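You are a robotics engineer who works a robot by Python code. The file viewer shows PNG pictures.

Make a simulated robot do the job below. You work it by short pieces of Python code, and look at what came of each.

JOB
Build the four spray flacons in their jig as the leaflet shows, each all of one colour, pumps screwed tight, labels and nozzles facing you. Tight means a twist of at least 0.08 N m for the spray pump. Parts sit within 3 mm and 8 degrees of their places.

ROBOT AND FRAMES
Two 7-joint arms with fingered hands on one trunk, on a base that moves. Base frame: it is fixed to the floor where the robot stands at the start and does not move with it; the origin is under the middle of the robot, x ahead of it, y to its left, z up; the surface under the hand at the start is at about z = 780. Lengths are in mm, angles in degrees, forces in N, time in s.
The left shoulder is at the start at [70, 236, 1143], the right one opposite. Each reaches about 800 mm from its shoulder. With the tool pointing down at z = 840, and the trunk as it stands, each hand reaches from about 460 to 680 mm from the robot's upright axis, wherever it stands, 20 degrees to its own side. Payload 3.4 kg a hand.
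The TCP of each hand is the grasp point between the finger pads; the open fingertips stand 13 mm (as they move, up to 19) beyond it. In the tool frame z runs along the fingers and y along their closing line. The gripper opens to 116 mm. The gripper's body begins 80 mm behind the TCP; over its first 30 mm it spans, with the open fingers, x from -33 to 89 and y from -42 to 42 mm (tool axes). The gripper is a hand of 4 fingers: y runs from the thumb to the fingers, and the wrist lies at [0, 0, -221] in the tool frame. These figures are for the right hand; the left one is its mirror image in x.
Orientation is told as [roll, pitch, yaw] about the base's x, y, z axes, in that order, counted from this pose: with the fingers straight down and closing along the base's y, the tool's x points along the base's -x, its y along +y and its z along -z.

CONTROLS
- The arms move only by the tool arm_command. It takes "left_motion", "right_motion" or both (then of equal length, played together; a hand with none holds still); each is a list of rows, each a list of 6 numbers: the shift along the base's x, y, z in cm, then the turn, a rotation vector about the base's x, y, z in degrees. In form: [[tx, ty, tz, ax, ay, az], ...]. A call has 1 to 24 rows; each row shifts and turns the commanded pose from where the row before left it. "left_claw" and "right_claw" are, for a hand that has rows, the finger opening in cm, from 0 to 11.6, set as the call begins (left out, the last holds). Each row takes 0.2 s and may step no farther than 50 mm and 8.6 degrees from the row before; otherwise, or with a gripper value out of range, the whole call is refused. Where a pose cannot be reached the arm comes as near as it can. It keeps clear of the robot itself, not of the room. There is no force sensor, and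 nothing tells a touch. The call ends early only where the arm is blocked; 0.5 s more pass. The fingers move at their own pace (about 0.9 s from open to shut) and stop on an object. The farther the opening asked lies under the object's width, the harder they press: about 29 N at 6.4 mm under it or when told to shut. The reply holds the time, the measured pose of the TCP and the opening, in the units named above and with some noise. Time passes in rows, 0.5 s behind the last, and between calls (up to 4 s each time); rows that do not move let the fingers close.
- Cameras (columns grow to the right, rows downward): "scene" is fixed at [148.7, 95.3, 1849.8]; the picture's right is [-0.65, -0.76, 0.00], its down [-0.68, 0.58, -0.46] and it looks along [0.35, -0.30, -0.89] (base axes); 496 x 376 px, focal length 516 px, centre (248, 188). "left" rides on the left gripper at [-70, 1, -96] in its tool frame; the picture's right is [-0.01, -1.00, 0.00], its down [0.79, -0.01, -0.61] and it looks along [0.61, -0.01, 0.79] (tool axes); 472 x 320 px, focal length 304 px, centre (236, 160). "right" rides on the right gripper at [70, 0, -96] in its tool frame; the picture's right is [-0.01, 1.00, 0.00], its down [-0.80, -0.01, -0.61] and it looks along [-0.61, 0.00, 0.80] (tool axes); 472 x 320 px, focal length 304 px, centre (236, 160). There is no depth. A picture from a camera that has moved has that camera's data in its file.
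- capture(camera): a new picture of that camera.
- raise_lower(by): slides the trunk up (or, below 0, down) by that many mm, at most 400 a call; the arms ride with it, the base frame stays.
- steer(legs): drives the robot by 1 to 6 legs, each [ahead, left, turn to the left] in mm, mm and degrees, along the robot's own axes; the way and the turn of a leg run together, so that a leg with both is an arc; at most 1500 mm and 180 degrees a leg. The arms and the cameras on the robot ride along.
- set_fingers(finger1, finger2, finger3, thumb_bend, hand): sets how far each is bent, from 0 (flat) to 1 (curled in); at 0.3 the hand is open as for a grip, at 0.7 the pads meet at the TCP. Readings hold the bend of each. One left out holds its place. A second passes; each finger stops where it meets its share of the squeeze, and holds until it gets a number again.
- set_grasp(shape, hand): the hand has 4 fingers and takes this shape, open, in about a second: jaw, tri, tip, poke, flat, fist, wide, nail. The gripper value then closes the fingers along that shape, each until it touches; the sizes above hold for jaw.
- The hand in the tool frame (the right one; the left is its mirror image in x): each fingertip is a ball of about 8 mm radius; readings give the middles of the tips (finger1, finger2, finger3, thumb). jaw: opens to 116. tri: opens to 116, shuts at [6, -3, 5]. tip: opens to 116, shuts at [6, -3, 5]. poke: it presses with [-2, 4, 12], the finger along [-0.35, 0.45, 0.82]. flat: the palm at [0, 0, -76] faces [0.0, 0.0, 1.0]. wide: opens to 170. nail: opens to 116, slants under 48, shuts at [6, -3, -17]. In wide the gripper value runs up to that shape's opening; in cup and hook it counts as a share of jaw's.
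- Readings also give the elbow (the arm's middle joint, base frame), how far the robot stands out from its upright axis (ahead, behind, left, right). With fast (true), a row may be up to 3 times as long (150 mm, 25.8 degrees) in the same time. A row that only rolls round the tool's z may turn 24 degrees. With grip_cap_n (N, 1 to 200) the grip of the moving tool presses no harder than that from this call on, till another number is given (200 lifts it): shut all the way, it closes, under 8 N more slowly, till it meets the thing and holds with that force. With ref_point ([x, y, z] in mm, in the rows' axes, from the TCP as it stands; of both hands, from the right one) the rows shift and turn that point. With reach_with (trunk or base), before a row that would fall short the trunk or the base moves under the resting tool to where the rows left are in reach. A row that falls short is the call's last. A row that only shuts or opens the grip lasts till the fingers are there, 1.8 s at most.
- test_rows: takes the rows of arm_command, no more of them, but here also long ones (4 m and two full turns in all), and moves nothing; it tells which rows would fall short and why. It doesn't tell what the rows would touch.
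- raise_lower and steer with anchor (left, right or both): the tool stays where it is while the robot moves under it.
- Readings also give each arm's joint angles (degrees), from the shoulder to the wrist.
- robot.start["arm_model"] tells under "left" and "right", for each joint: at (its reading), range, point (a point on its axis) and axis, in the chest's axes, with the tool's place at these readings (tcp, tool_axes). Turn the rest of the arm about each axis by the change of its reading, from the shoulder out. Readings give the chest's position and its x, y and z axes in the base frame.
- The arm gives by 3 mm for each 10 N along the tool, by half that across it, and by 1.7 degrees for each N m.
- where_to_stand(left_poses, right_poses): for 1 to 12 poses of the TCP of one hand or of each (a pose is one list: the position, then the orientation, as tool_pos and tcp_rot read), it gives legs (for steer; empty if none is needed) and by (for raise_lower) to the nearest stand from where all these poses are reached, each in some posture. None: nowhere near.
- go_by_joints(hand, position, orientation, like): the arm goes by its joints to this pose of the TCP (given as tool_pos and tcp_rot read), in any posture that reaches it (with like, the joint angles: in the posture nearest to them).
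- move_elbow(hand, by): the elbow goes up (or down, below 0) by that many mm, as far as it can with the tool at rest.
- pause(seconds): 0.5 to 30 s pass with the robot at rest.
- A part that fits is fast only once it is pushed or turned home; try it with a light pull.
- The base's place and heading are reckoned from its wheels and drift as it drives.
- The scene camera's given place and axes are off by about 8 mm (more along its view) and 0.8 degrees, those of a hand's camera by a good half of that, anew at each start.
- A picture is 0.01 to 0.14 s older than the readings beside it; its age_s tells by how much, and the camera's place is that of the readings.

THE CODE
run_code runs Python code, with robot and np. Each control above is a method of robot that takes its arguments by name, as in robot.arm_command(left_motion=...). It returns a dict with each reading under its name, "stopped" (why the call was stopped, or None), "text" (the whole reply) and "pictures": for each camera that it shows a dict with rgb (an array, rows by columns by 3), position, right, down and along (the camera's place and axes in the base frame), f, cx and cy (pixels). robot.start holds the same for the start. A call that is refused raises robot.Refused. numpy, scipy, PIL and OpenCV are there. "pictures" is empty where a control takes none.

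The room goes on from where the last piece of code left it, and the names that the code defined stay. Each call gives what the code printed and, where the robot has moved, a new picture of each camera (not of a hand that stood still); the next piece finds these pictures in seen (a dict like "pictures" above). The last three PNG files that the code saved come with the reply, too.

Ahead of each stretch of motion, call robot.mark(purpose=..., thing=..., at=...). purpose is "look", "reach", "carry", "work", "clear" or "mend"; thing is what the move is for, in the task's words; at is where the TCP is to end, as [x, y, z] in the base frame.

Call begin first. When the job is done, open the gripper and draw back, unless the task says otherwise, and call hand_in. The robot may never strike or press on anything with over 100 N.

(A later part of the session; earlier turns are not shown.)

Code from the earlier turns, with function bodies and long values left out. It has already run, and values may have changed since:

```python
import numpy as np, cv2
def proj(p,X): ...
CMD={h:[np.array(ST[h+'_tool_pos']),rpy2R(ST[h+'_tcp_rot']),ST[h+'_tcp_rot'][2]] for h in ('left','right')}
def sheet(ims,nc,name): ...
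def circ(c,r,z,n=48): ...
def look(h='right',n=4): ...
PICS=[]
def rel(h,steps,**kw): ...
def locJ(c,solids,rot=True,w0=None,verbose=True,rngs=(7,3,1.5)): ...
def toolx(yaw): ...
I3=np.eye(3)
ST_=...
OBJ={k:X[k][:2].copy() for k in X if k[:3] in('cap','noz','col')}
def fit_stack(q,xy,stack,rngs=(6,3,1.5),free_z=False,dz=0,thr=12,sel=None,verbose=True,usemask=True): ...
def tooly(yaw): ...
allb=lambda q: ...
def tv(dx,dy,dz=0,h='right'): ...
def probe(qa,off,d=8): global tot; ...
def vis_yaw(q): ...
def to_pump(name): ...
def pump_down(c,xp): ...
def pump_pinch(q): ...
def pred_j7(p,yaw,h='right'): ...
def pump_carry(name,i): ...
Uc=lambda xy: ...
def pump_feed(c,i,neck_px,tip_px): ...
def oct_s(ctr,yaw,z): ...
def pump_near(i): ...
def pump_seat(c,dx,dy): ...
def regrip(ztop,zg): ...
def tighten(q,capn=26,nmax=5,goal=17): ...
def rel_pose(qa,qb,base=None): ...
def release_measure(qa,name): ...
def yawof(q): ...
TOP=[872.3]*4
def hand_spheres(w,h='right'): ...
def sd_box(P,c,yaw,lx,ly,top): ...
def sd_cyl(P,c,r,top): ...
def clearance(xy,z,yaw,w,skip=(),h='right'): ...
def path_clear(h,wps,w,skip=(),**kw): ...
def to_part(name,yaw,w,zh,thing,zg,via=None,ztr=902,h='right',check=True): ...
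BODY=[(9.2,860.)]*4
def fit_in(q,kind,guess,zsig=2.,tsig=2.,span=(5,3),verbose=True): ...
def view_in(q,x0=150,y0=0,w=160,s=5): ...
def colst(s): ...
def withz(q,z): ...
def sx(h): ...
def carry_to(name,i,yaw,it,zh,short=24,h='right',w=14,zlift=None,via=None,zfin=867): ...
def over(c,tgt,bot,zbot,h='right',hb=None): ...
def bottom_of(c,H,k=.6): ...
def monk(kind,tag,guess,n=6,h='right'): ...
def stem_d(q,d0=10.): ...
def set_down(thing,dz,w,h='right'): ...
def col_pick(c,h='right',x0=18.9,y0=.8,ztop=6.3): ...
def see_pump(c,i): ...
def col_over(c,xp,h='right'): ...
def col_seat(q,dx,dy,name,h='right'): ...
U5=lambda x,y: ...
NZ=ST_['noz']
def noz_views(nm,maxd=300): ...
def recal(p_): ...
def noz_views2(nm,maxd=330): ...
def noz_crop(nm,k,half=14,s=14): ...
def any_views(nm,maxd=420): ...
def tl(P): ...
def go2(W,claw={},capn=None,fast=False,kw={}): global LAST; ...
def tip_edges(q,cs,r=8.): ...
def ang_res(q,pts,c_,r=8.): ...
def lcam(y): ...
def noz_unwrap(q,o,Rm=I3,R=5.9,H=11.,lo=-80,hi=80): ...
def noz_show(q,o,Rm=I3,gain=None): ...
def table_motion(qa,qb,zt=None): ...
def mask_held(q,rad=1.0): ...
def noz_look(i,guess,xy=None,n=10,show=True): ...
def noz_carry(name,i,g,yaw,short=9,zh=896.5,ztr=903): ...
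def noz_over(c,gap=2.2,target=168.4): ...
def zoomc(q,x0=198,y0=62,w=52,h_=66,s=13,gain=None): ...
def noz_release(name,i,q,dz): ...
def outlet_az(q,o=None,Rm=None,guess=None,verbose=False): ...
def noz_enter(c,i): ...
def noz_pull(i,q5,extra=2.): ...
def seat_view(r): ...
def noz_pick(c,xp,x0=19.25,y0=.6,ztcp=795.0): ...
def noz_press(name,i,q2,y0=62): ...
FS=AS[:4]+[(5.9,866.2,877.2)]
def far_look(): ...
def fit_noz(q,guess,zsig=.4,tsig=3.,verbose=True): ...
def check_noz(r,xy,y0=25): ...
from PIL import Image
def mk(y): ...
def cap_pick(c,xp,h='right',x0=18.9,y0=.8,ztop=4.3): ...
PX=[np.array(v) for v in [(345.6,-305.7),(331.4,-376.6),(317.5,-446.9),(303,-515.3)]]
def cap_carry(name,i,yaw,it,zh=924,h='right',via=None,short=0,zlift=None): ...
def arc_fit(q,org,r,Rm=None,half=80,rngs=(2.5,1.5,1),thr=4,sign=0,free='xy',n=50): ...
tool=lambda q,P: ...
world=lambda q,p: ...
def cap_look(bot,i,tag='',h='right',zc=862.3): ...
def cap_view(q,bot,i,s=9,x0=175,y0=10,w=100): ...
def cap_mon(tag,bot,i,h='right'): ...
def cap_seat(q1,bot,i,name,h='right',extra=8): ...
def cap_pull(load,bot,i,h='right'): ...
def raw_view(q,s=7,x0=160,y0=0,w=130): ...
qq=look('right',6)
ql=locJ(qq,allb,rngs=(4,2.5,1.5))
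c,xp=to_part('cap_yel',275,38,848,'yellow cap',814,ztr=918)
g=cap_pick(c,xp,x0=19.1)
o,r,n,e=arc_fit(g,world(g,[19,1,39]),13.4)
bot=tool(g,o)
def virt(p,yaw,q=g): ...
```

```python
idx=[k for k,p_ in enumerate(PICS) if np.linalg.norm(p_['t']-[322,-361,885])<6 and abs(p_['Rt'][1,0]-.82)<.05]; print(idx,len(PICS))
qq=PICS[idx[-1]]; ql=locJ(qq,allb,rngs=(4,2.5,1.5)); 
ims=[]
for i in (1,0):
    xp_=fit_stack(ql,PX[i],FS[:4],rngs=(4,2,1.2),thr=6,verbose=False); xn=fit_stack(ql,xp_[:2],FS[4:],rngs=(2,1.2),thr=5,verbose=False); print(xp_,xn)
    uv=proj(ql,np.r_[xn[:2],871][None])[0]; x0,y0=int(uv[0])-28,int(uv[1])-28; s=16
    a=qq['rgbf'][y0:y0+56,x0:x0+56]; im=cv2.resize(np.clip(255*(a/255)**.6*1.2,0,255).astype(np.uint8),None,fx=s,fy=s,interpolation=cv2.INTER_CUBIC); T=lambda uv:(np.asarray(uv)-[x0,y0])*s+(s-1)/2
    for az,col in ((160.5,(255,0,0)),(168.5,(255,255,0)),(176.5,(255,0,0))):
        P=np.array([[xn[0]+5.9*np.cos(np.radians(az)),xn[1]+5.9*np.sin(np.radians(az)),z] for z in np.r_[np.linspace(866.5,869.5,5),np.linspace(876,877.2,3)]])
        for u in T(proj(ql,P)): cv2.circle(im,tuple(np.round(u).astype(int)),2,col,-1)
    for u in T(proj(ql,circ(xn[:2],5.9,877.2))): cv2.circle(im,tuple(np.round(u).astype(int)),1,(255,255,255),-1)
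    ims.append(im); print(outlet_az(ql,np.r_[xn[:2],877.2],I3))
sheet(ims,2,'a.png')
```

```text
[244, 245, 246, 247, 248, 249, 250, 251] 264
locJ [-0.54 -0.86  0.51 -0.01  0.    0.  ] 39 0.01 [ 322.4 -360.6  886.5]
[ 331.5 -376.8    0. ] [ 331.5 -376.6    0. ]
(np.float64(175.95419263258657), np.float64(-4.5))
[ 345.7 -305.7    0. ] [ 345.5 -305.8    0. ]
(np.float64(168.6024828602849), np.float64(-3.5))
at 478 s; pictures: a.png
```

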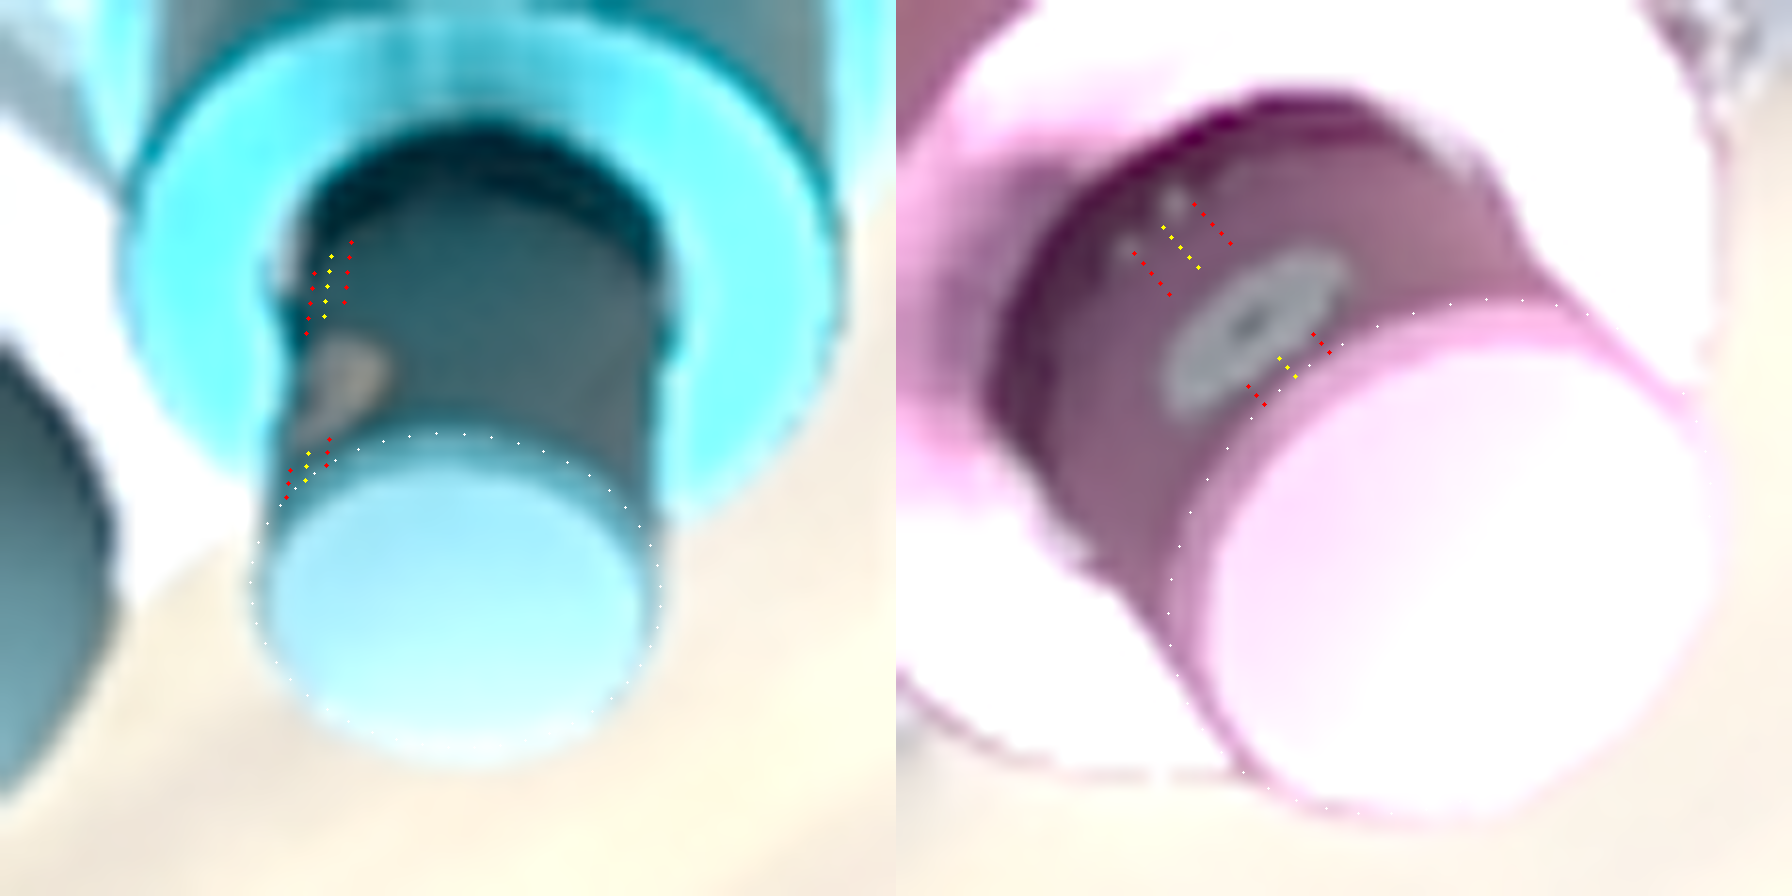

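```python
p=CMD['right'][0]
c=cap_carry('cap_yel',2,275,np.array([18.5,.6,4.]),via=[(p[0]-3,p[1]+2,862,275,35),(375,-497,926,275,40)],zh=922)
def collar_meas(c,i):
    ql=c['ql']; out=[]
    for rr,z,hf in ((11,862.3,55),(11,848.6,70),(13.3,848.6,80)):
        o,r,n,e=arc_fit(ql,np.r_[PX[i],z],rr,half=hf,rngs=(3,1.5,1)); print(rr,z,o.round(2),np.array2string(tool(ql,o),precision=2),n,round(e,2)); out.append(o)
    c['fl']=out[0]; return out
out=collar_meas(c,2); Image.fromarray(cap_view(c,bot,2,s=11)).save('a.png')
```

```text
clear (np.float64(26.5), 'p2', array([ 330., -472.,  923.,  275.]))
cap clear (np.float64(5.5), 2, array([ 319., -465.,  922.,  275.]))
[318.0, -465.3, 921.5] [ 318.5 -465.4  922. ] [48.9, 92.9, -58.5, 138.8, -96.2, 82.4, -138.0] [[18.8, 19.2, 4.4], [-19.4, 6.9, 3.2], [-18.7, -3.9, 2.3], [19.5, -17.5, 3.6]]
in tool [19.04  1.3   3.28] lean [-1.2 -0.1] world [ 317.  -446.2  919.4] 37 0.39
locJ [0.23 1.64 0.17 0.02 0.01 0.02] 67 0.13 [ 317.6 -463.6  922.9]
11 862.3 [ 317.3 -447.   862.3] [16.71  1.27 60.58] 50 0.09
11 848.6 [ 317.2 -446.9  848.6] [16.86  1.25 74.28] 50 0.01
13.3 848.6 [ 317.1 -446.6  848.6] [17.17  1.16 74.28] 50 0.2
at 480 s; pictures: scene, right, a.png
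```

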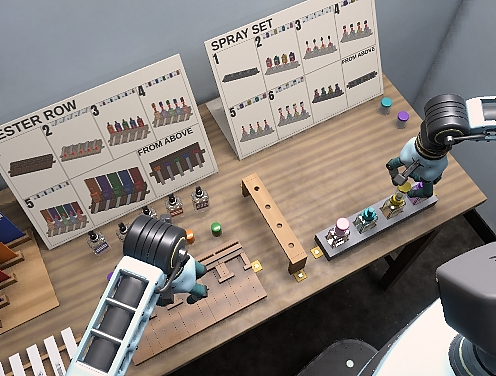

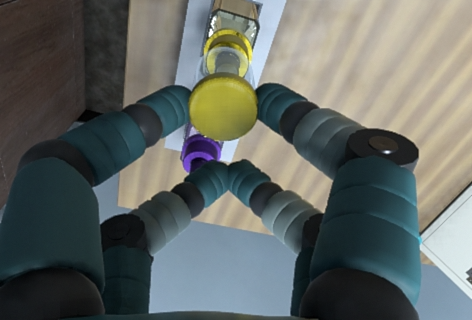

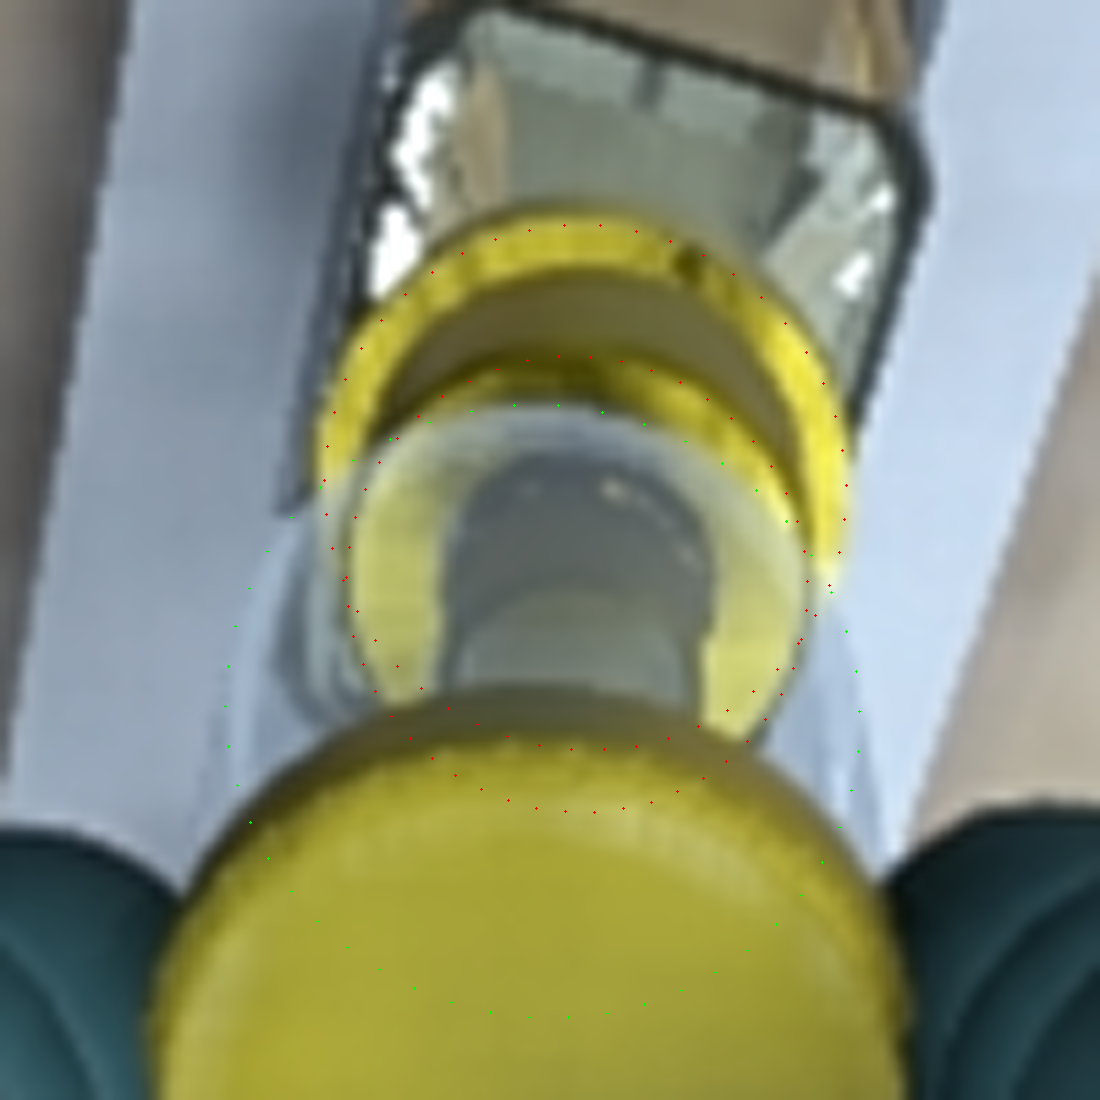

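```python
over(c,[17.3,1.25],bot,865.)
def cap_over_look(bot,i):
    q=look('right',8); ql=locJ(q,allb,rngs=(4,2.5,1.5),verbose=False); q['ql']=ql
    print('cmd z %.1f loc %.1f'%(CMD['right'][0][2],ql['t'][2]),'expected',np.array2string(tool(ql,np.r_[PX[i],848.6]),precision=2))
    for rr,z,hf in ((13.3,848.6,75),(11,848.6,55)):
        o,r,n,e=arc_fit(ql,np.r_[PX[i],z],rr,half=hf,rngs=(2.5,1.5,1)); print(rr,z,o.round(2),np.array2string(tool(ql,o),precision=2),n,round(e,2))
    q['fl']=o
    o,r,n,e=arc_fit(q,world(q,bot),13.4,half=45,rngs=(1.5,1)); print('cap',np.array2string(tool(q,o),precision=2),n,round(e,2))
    Image.fromarray(cap_view(q,bot,i,s=11)).save('a.png'); return q
q=cap_over_look(bot,2)
```

```text
move [-1.2  0.8] -18.91684336485764
cmd z 903.1 loc 903.8 expected [17.55  0.55 55.23]
13.3 848.6 [ 317.1 -446.9  848.6] [17.6   0.19 55.24] 49 0.15
11 848.6 [ 317.  -448.2  848.6] [16.31 -0.05 55.24] 45 0.35
cap [18.53  0.74 39.  ] 50 0.11
at 481 s; pictures: scene, right, a.png
```

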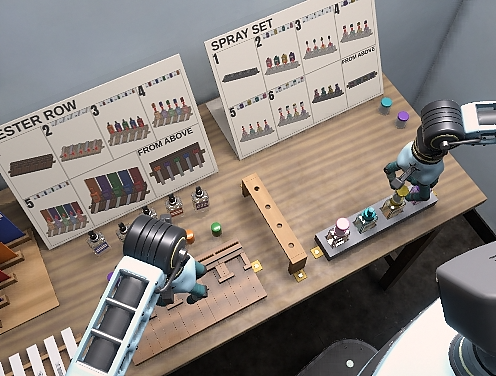

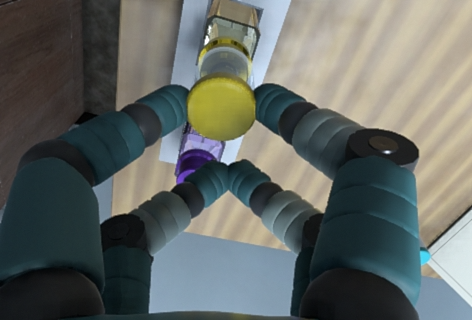

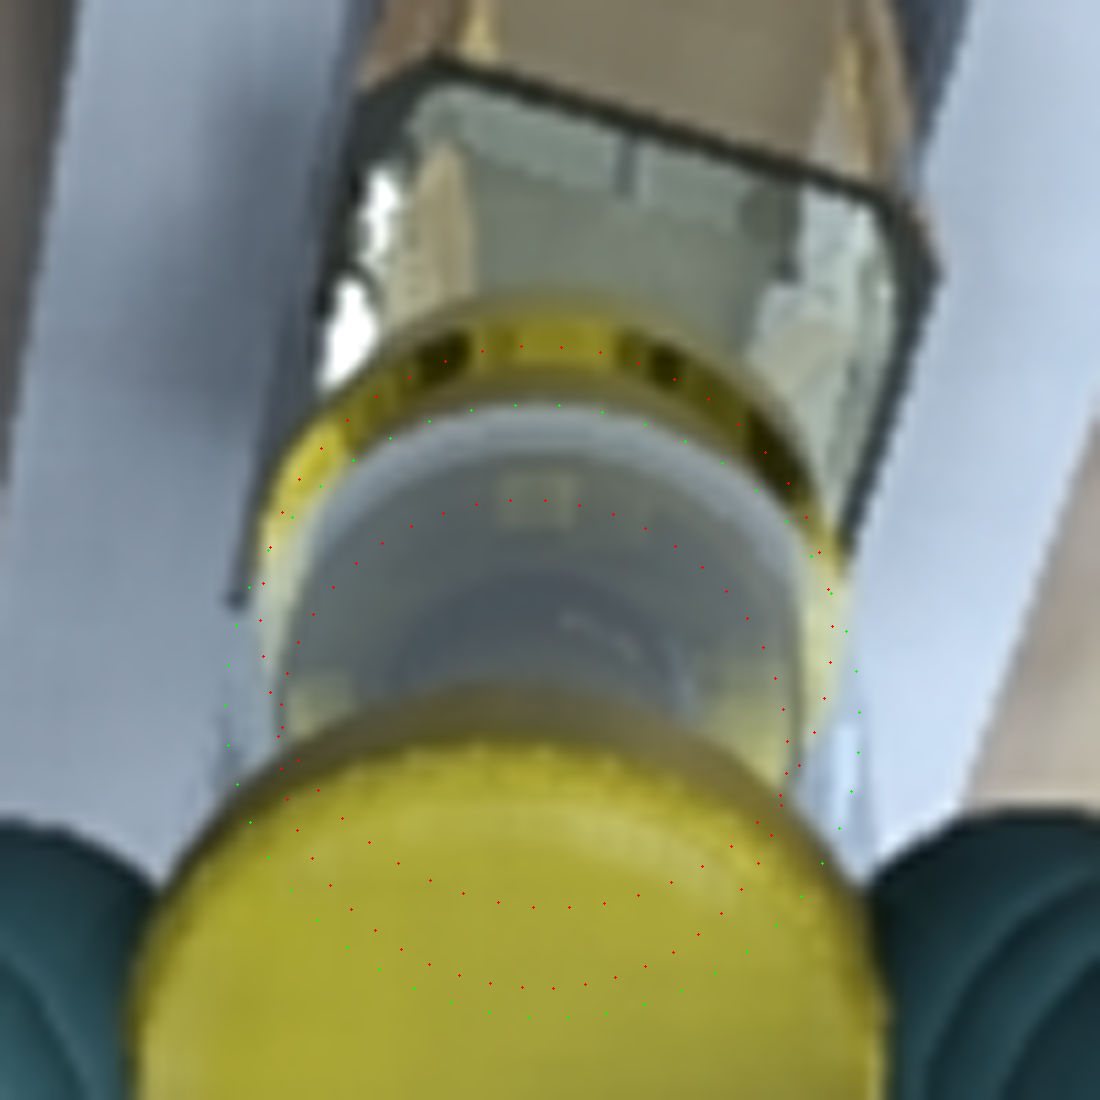

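```python
def cap_finish(dx,dy,bot,i,name,h='right'):
    rel(h,[(tv(dx,dy,-.5),0,5),(tv(0,0,-8.5),0,4)],rad=.5,ease=False,quiet=True)
    q1=cap_mon('entered',bot,i); ims=[raw_view(q1,s=5)]
    if q1['ql']['t'][2]-q1['it'][2]>895.5 or q1['ql']['t'][2]-CMD[h][0][2]>2.6:
        sheet(ims,1,'a.png'); raise RuntimeError('not entered')
    q2,load=cap_seat(q1,bot,i,name,extra=7.5); ims.append(raw_view(q2,s=5)); print('load',load)
    q3=cap_pull(load,bot,i); ims.append(raw_view(q3,s=5)); sheet(ims,3,'a.png'); return q1,q2,q3
q1,q2,q3=cap_finish(-.8,-.2,bot,2,'yel')
```

```text
entered cmd z 894.1 read 894.6 cam 893.9 loc 894.7 top in tool [19.37  0.64  2.28] rim [18.53  0.62 39.  ] axis [17.73  0.66 46.12] [17.7, 18.7, 4.4] [18.7, -18.4, 4.2]
pressed cmd z 879.5 read 886.7 cam 888.2 loc 887.4 top in tool [18.39  0.38  1.23] rim [19.01  0.5  37.  ] axis [16.78  0.46 38.85] [18.9, 18.7, 3.9] [18.0, -16.9, 3.4]
load 7.913129685015633
pulled cmd z 893.4 read 893.2 cam 893.7 loc 894.0 top in tool [19.1   0.72  2.37] rim [18.53  0.49 39.  ] axis [17.79  1.3  45.32] [18.6, 18.3, 4.0] [17.8, -18.1, 4.2]
at 484 s; pictures: scene, right, a.png
```

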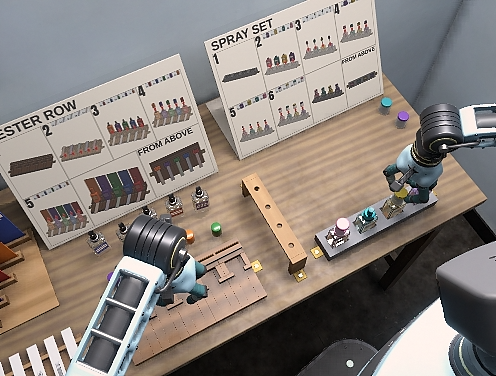

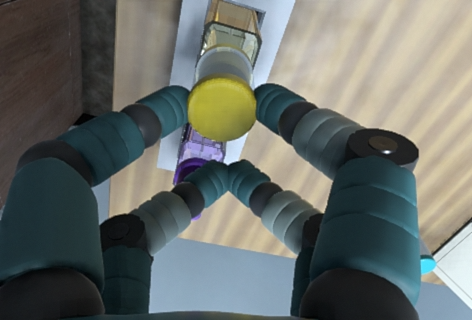

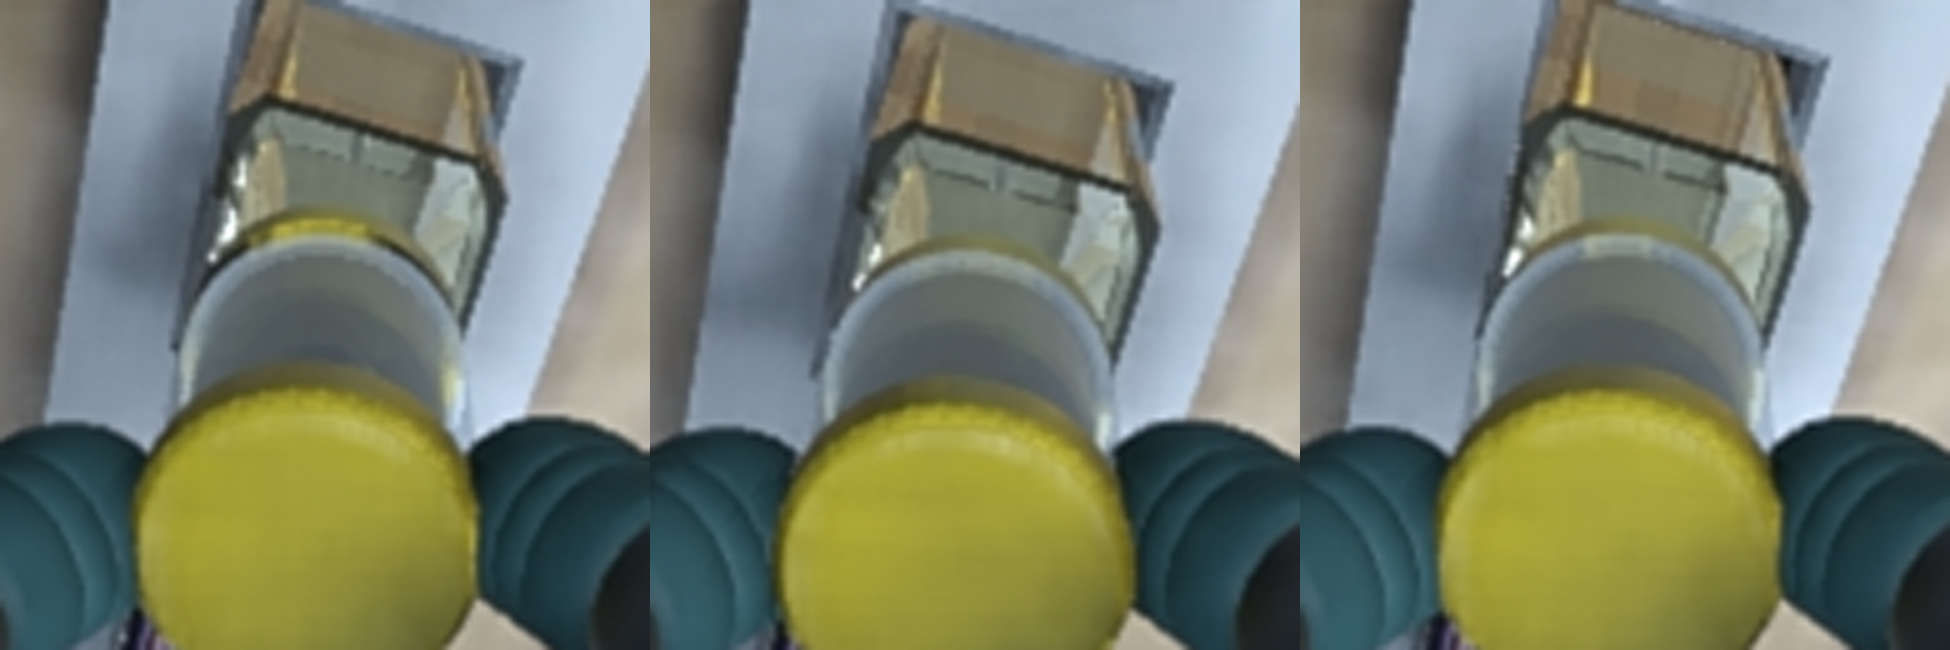

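```python
set_down('yellow cap',-5.6,38); TOP[2]=885; BODY[2]=(13.5,885)
for yw in (220,230,240,250): print(yw,round(pred_j7(np.r_[OBJ['cap_pur']-19*toolx(yw),830],yw)),clearance(OBJ['cap_pur']-19*toolx(yw),814,yw,38,('cap_pur',)))
qq=look('right',6); ql=locJ(qq,allb,rngs=(4,2.5,1.5)); print(fit_in(qq,'cap',[19,1,3],tsig=.3),ql['t']+ql['Rt']@qq['it'])
Image.fromarray(raw_view(qq)).save('b.png')
c,xp=to_part('cap_pur',235,38,848,'purple cap',814,ztr=918)
```

```text
220 -129 (np.float64(21.361409807991524), 'cap_teal')
230 -140 (np.float64(15.766648128034564), 'cap_teal')
240 -150 (np.float64(10.43638895219257), 'cap_teal')
250 -161 (np.float64(5.814510559852289), 'cap_teal')
locJ [ 0.76  1.31  0.38  0.01 -0.01 -0.  ] 68 0.12 [ 318.4 -465.2  888.2]
in tool [19.53  0.26  1.59] lean [-0.1 -0.3] world [ 316.2 -447.   886.2] 62 0.22
[19.5  0.3  1.6] [ 316.9 -445.7  886.6]
clear (np.float64(5.0), 'p2', array([ 319., -467.,  895.,  275.]))
[459.4, -667.5, 848.4] [ 459.6 -667.4  848. ] [49.8, 73.7, -59.6, 77.1, -98.4, 79.2, -143.5] [156.5, -643.8, 1135.8]
fit [ 471.18 -652.02    0.  ] 61 0.24 in tool [18.33  2.94 39.09]
at 490 s; pictures: scene, right, b.png, a.png
```

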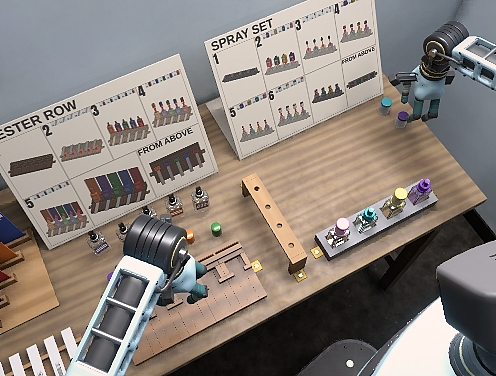

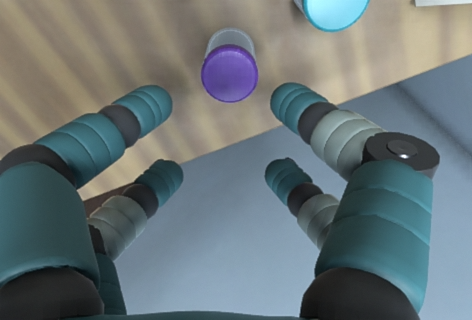

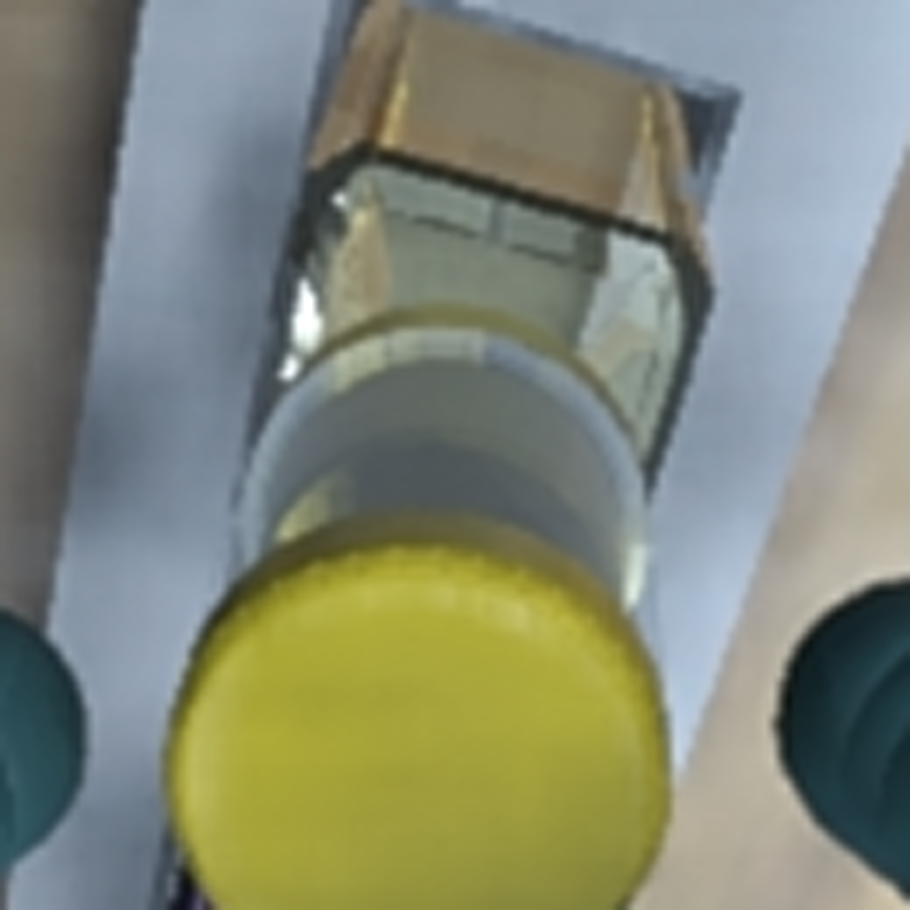

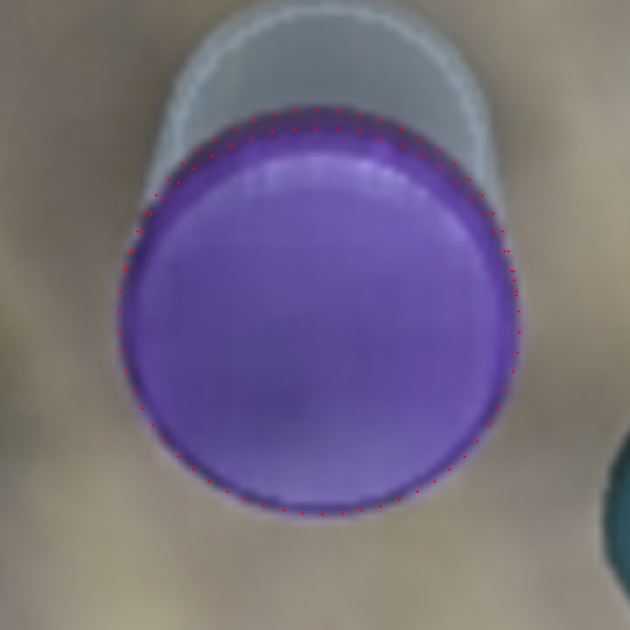

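```python
g=cap_pick(c,xp,x0=19.1)
o,r,n,e=arc_fit(g,world(g,[19,1,39]),13.4); bot=tool(g,o); print('rim',np.array2string(bot,precision=2),n,e)
```

```text
in tool [18.53  1.72  4.58] lean [ 0.2 -0.1] world [ 472.  -651.4  808.8] 59 0.22
[461.6, -667.3, 813.6] [ 459.9 -665.6  813.3] [ 460.9 -669.3  813.2]
[[19.5, 18.1, 3.5], [-18.9, 5.0, 5.4], [-19.5, -4.8, 5.8], [17.8, -18.7, 4.5]]
in tool [19.52 -0.21  0.97] lean [-5.  -0.2] world [ 471.  -649.5  812.3] 38 0.3
rim [17.94 -0.35 39.  ] 50 0.11390768955111918
at 493 s; pictures: scene, right, a.png
```

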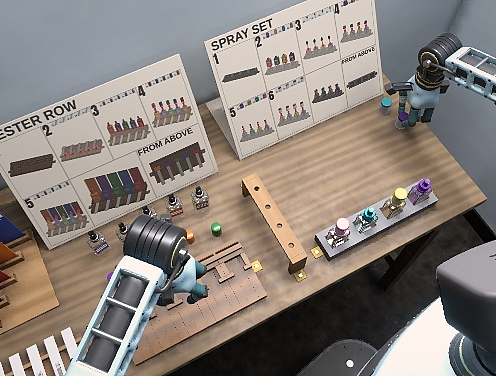

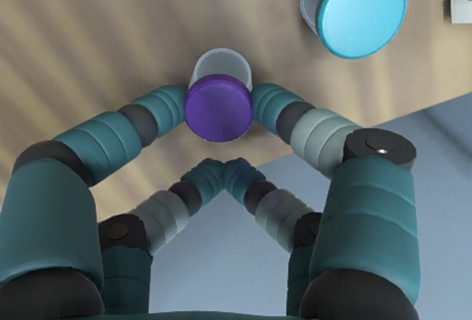

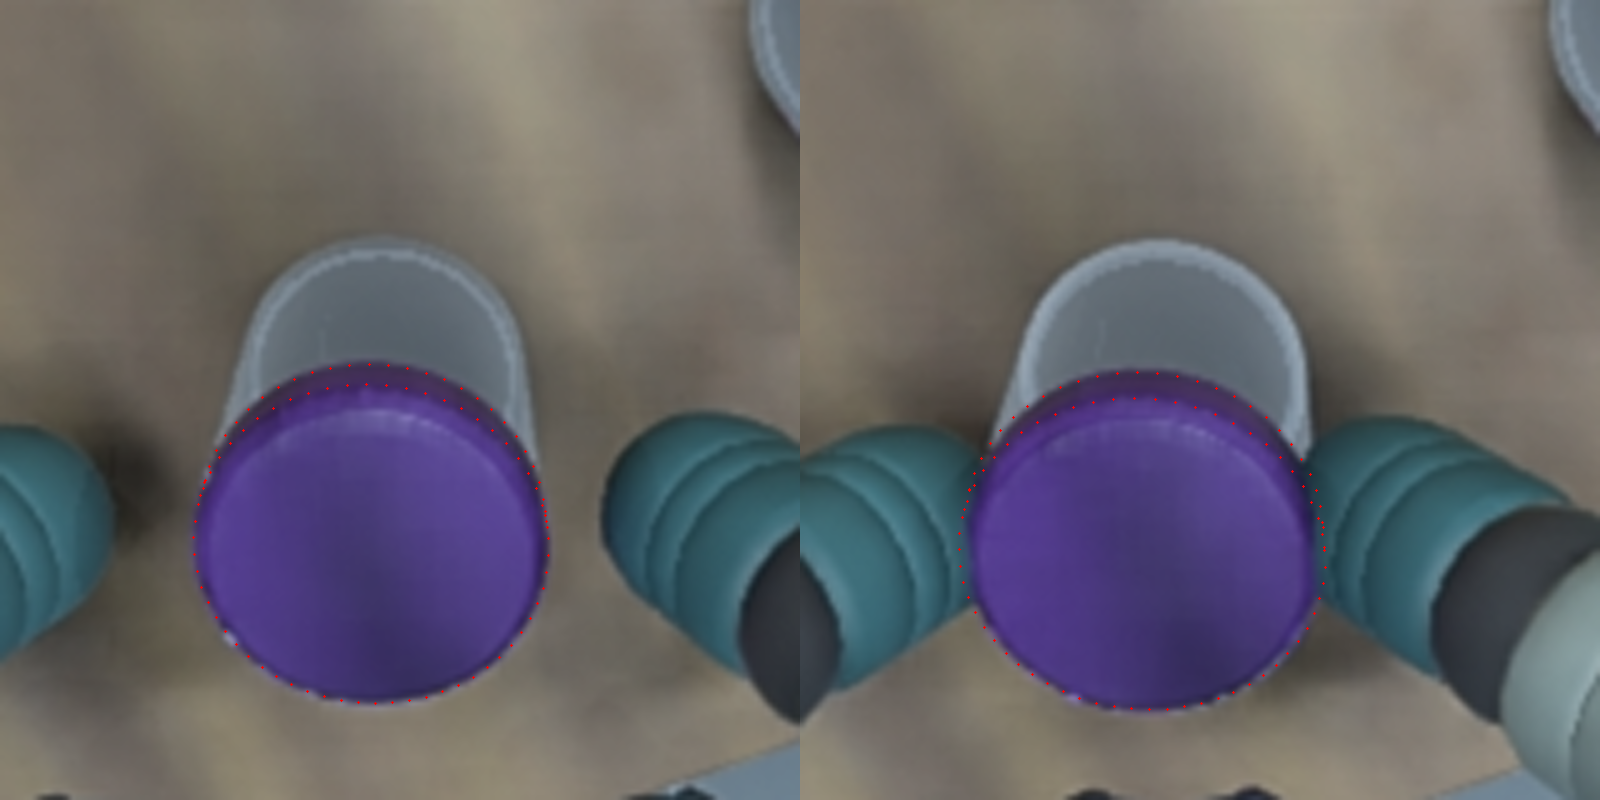

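```python
print(fit_stack(g,OBJ['cap_teal'],ST_['cap'],rngs=(8,3,1.5)))
p=CMD['right'][0]
c=cap_carry('cap_pur',3,250,np.array([18.,-.3,4.]),via=[(p[0]-2,p[1]+3,860,235,35),(350,-580,925,246,40)],zh=922)
out=collar_meas(c,3); o,r,n,e=arc_fit(c,world(c,bot),13.4,half=40,rngs=(1.5,1)); print('cap',np.array2string(tool(c,o),precision=2),n,round(e,2)); Image.fromarray(cap_view(c,bot,3,s=11)).save('a.png')
```

```text
fit [ 527.55 -650.3     0.  ] 28 0.42 in tool [51.38 46.47  4.06]
[ 527.5 -650.3    0. ]
clear (np.float64(15.0), 'cap_teal', array([ 461., -669.,  815.,  235.]))
cap clear (np.float64(5.5), 3, array([ 297., -532.,  922.,  250.]))
[295.8, -528.8, 923.6] [ 297.1 -532.3  922. ] [51.5, 108.6, -64.7, 137.4, -90.9, 73.6, -128.3] [[19.5, 18.1, 3.5], [-18.9, 5.0, 5.4], [-19.5, -4.8, 5.8], [17.8, -18.7, 4.5]]
in tool [18.61 -0.39  2.95] lean [-0.5 -0.1] world [ 301.4 -511.9  920.7] 38 0.23
locJ [ 0.29  1.6  -0.43  0.01 -0.   -0.  ] 44 0.11 [ 295.7 -527.9  923.2]
11 862.3 [ 302.2 -515.2  862.3] [14.25  1.77 60.91] 49 0.32
11 848.6 [ 302.8 -515.2  848.6] [14.42  2.26 74.61] 49 0.12
13.3 848.6 [ 303.2 -514.4  848.6] [15.38  2.36 74.61] 50 0.12
cap [17.96 -0.31 39.  ] 50 0.06
at 496 s; pictures: scene, right, a.png
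```

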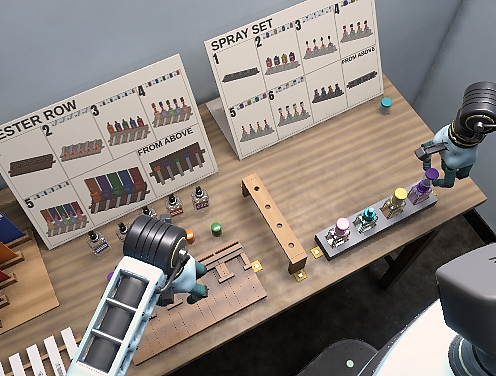

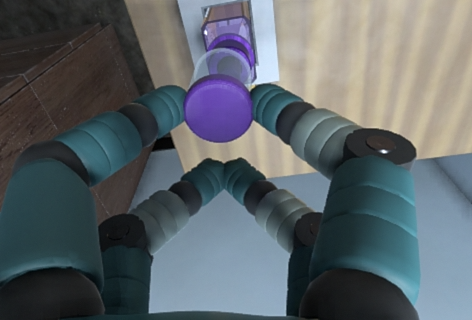

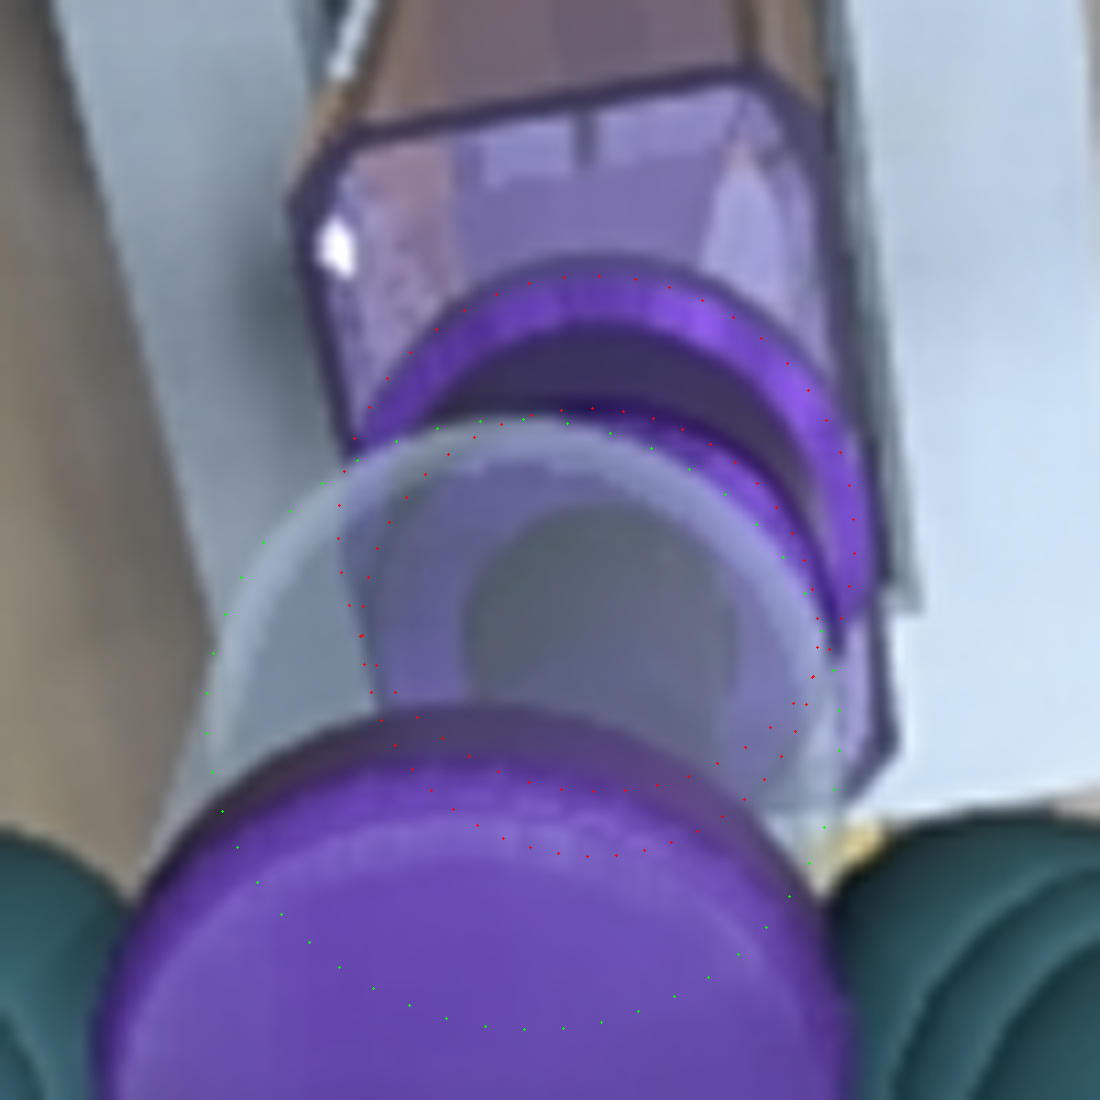

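```python
over(c,[14.7,2.25],bot,865.)
q=cap_over_look(bot,3)
```

```text
move [-3.2  2.6] -19.217705668780013
cmd z 902.8 loc 903.8 expected [18.71 -0.28 55.26]
13.3 848.6 [ 302.9 -515.8  848.6] [18.27 -0.17 55.26] 49 0.16
11 848.6 [ 302.3 -516.6  848.6] [17.24 -0.44 55.26] 50 0.13
cap [17.96 -0.3  39.  ] 50 0.01
at 497 s; pictures: scene, right, a.png
```

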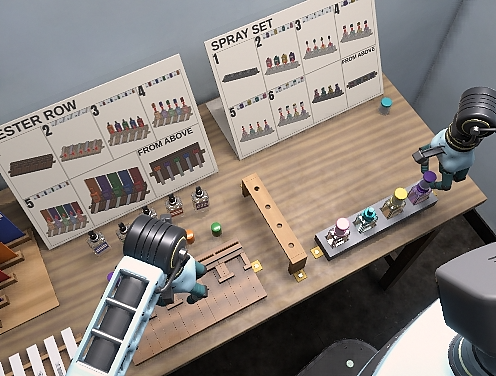

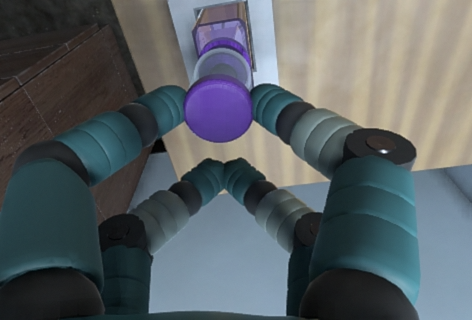

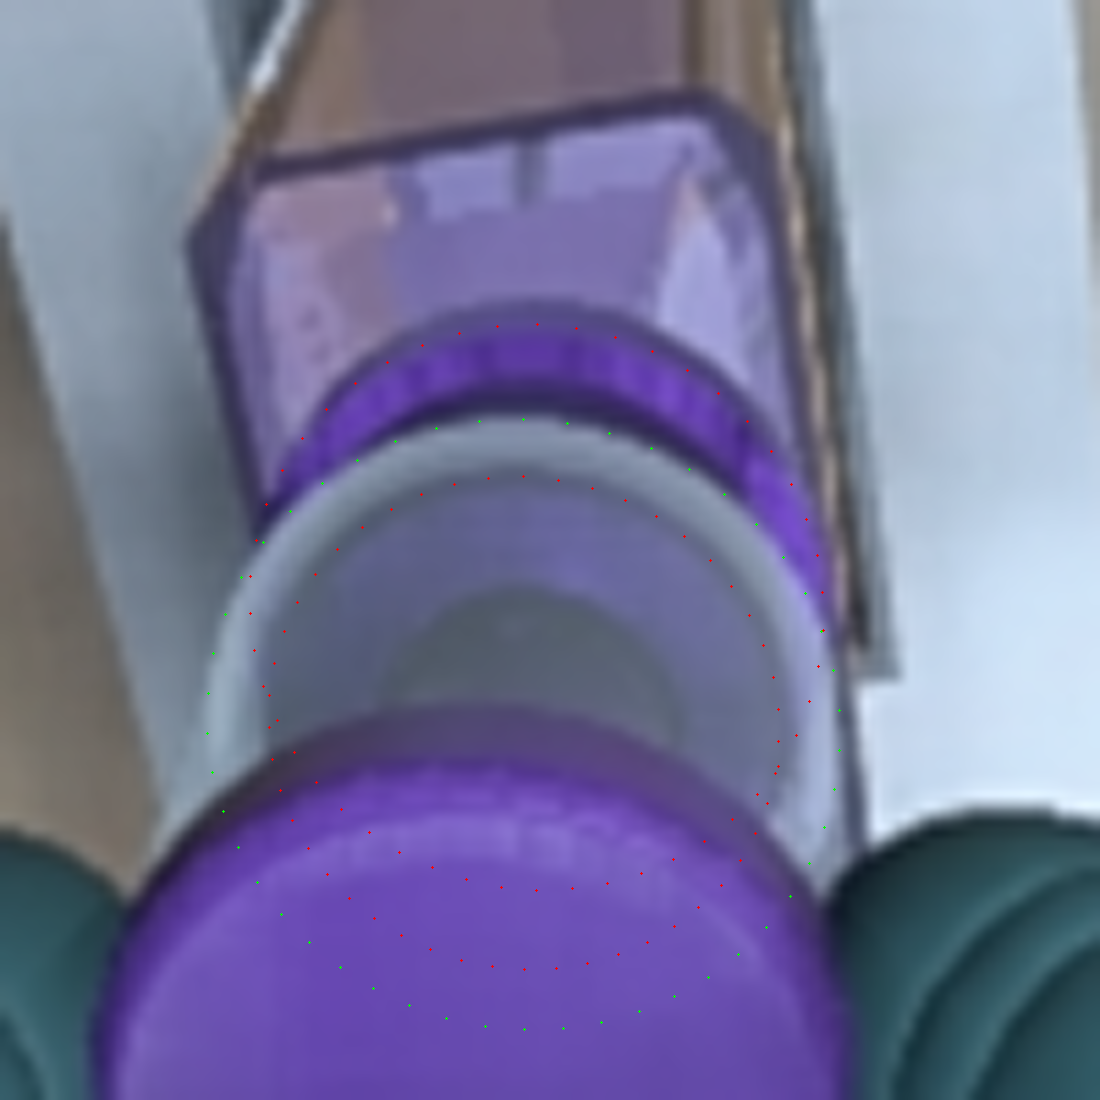

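```python
q1,q2,q3=cap_finish(-.3,0,bot,3,'pur')
```

```text
entered cmd z 893.8 read 893.9 cam 892.7 loc 894.2 top in tool [18.82 -0.35  2.59] rim [17.98 -0.3  39.  ] axis [18.69 -0.28 45.59] [19.5, 18.1, 3.5] [17.8, -18.7, 4.5]
pressed cmd z 879.7 read 886.4 cam 886.5 loc 886.8 top in tool [14.37 -0.08  5.83] rim [18.41  0.03 37.  ] axis [19.12 -0.32 38.32] [19.5, 18.1, 3.5] [18.5, -18.6, 2.7]
load 7.066322894312179
pulled cmd z 892.8 read 894.1 cam 892.7 loc 893.6 top in tool [18.89  0.29  1.87] rim [18.12 -0.4  39.  ] axis [20.59 -0.69 45.  ] [19.5, 18.1, 3.5] [18.5, -18.6, 2.7]
at 501 s; pictures: scene, right, a.png
```

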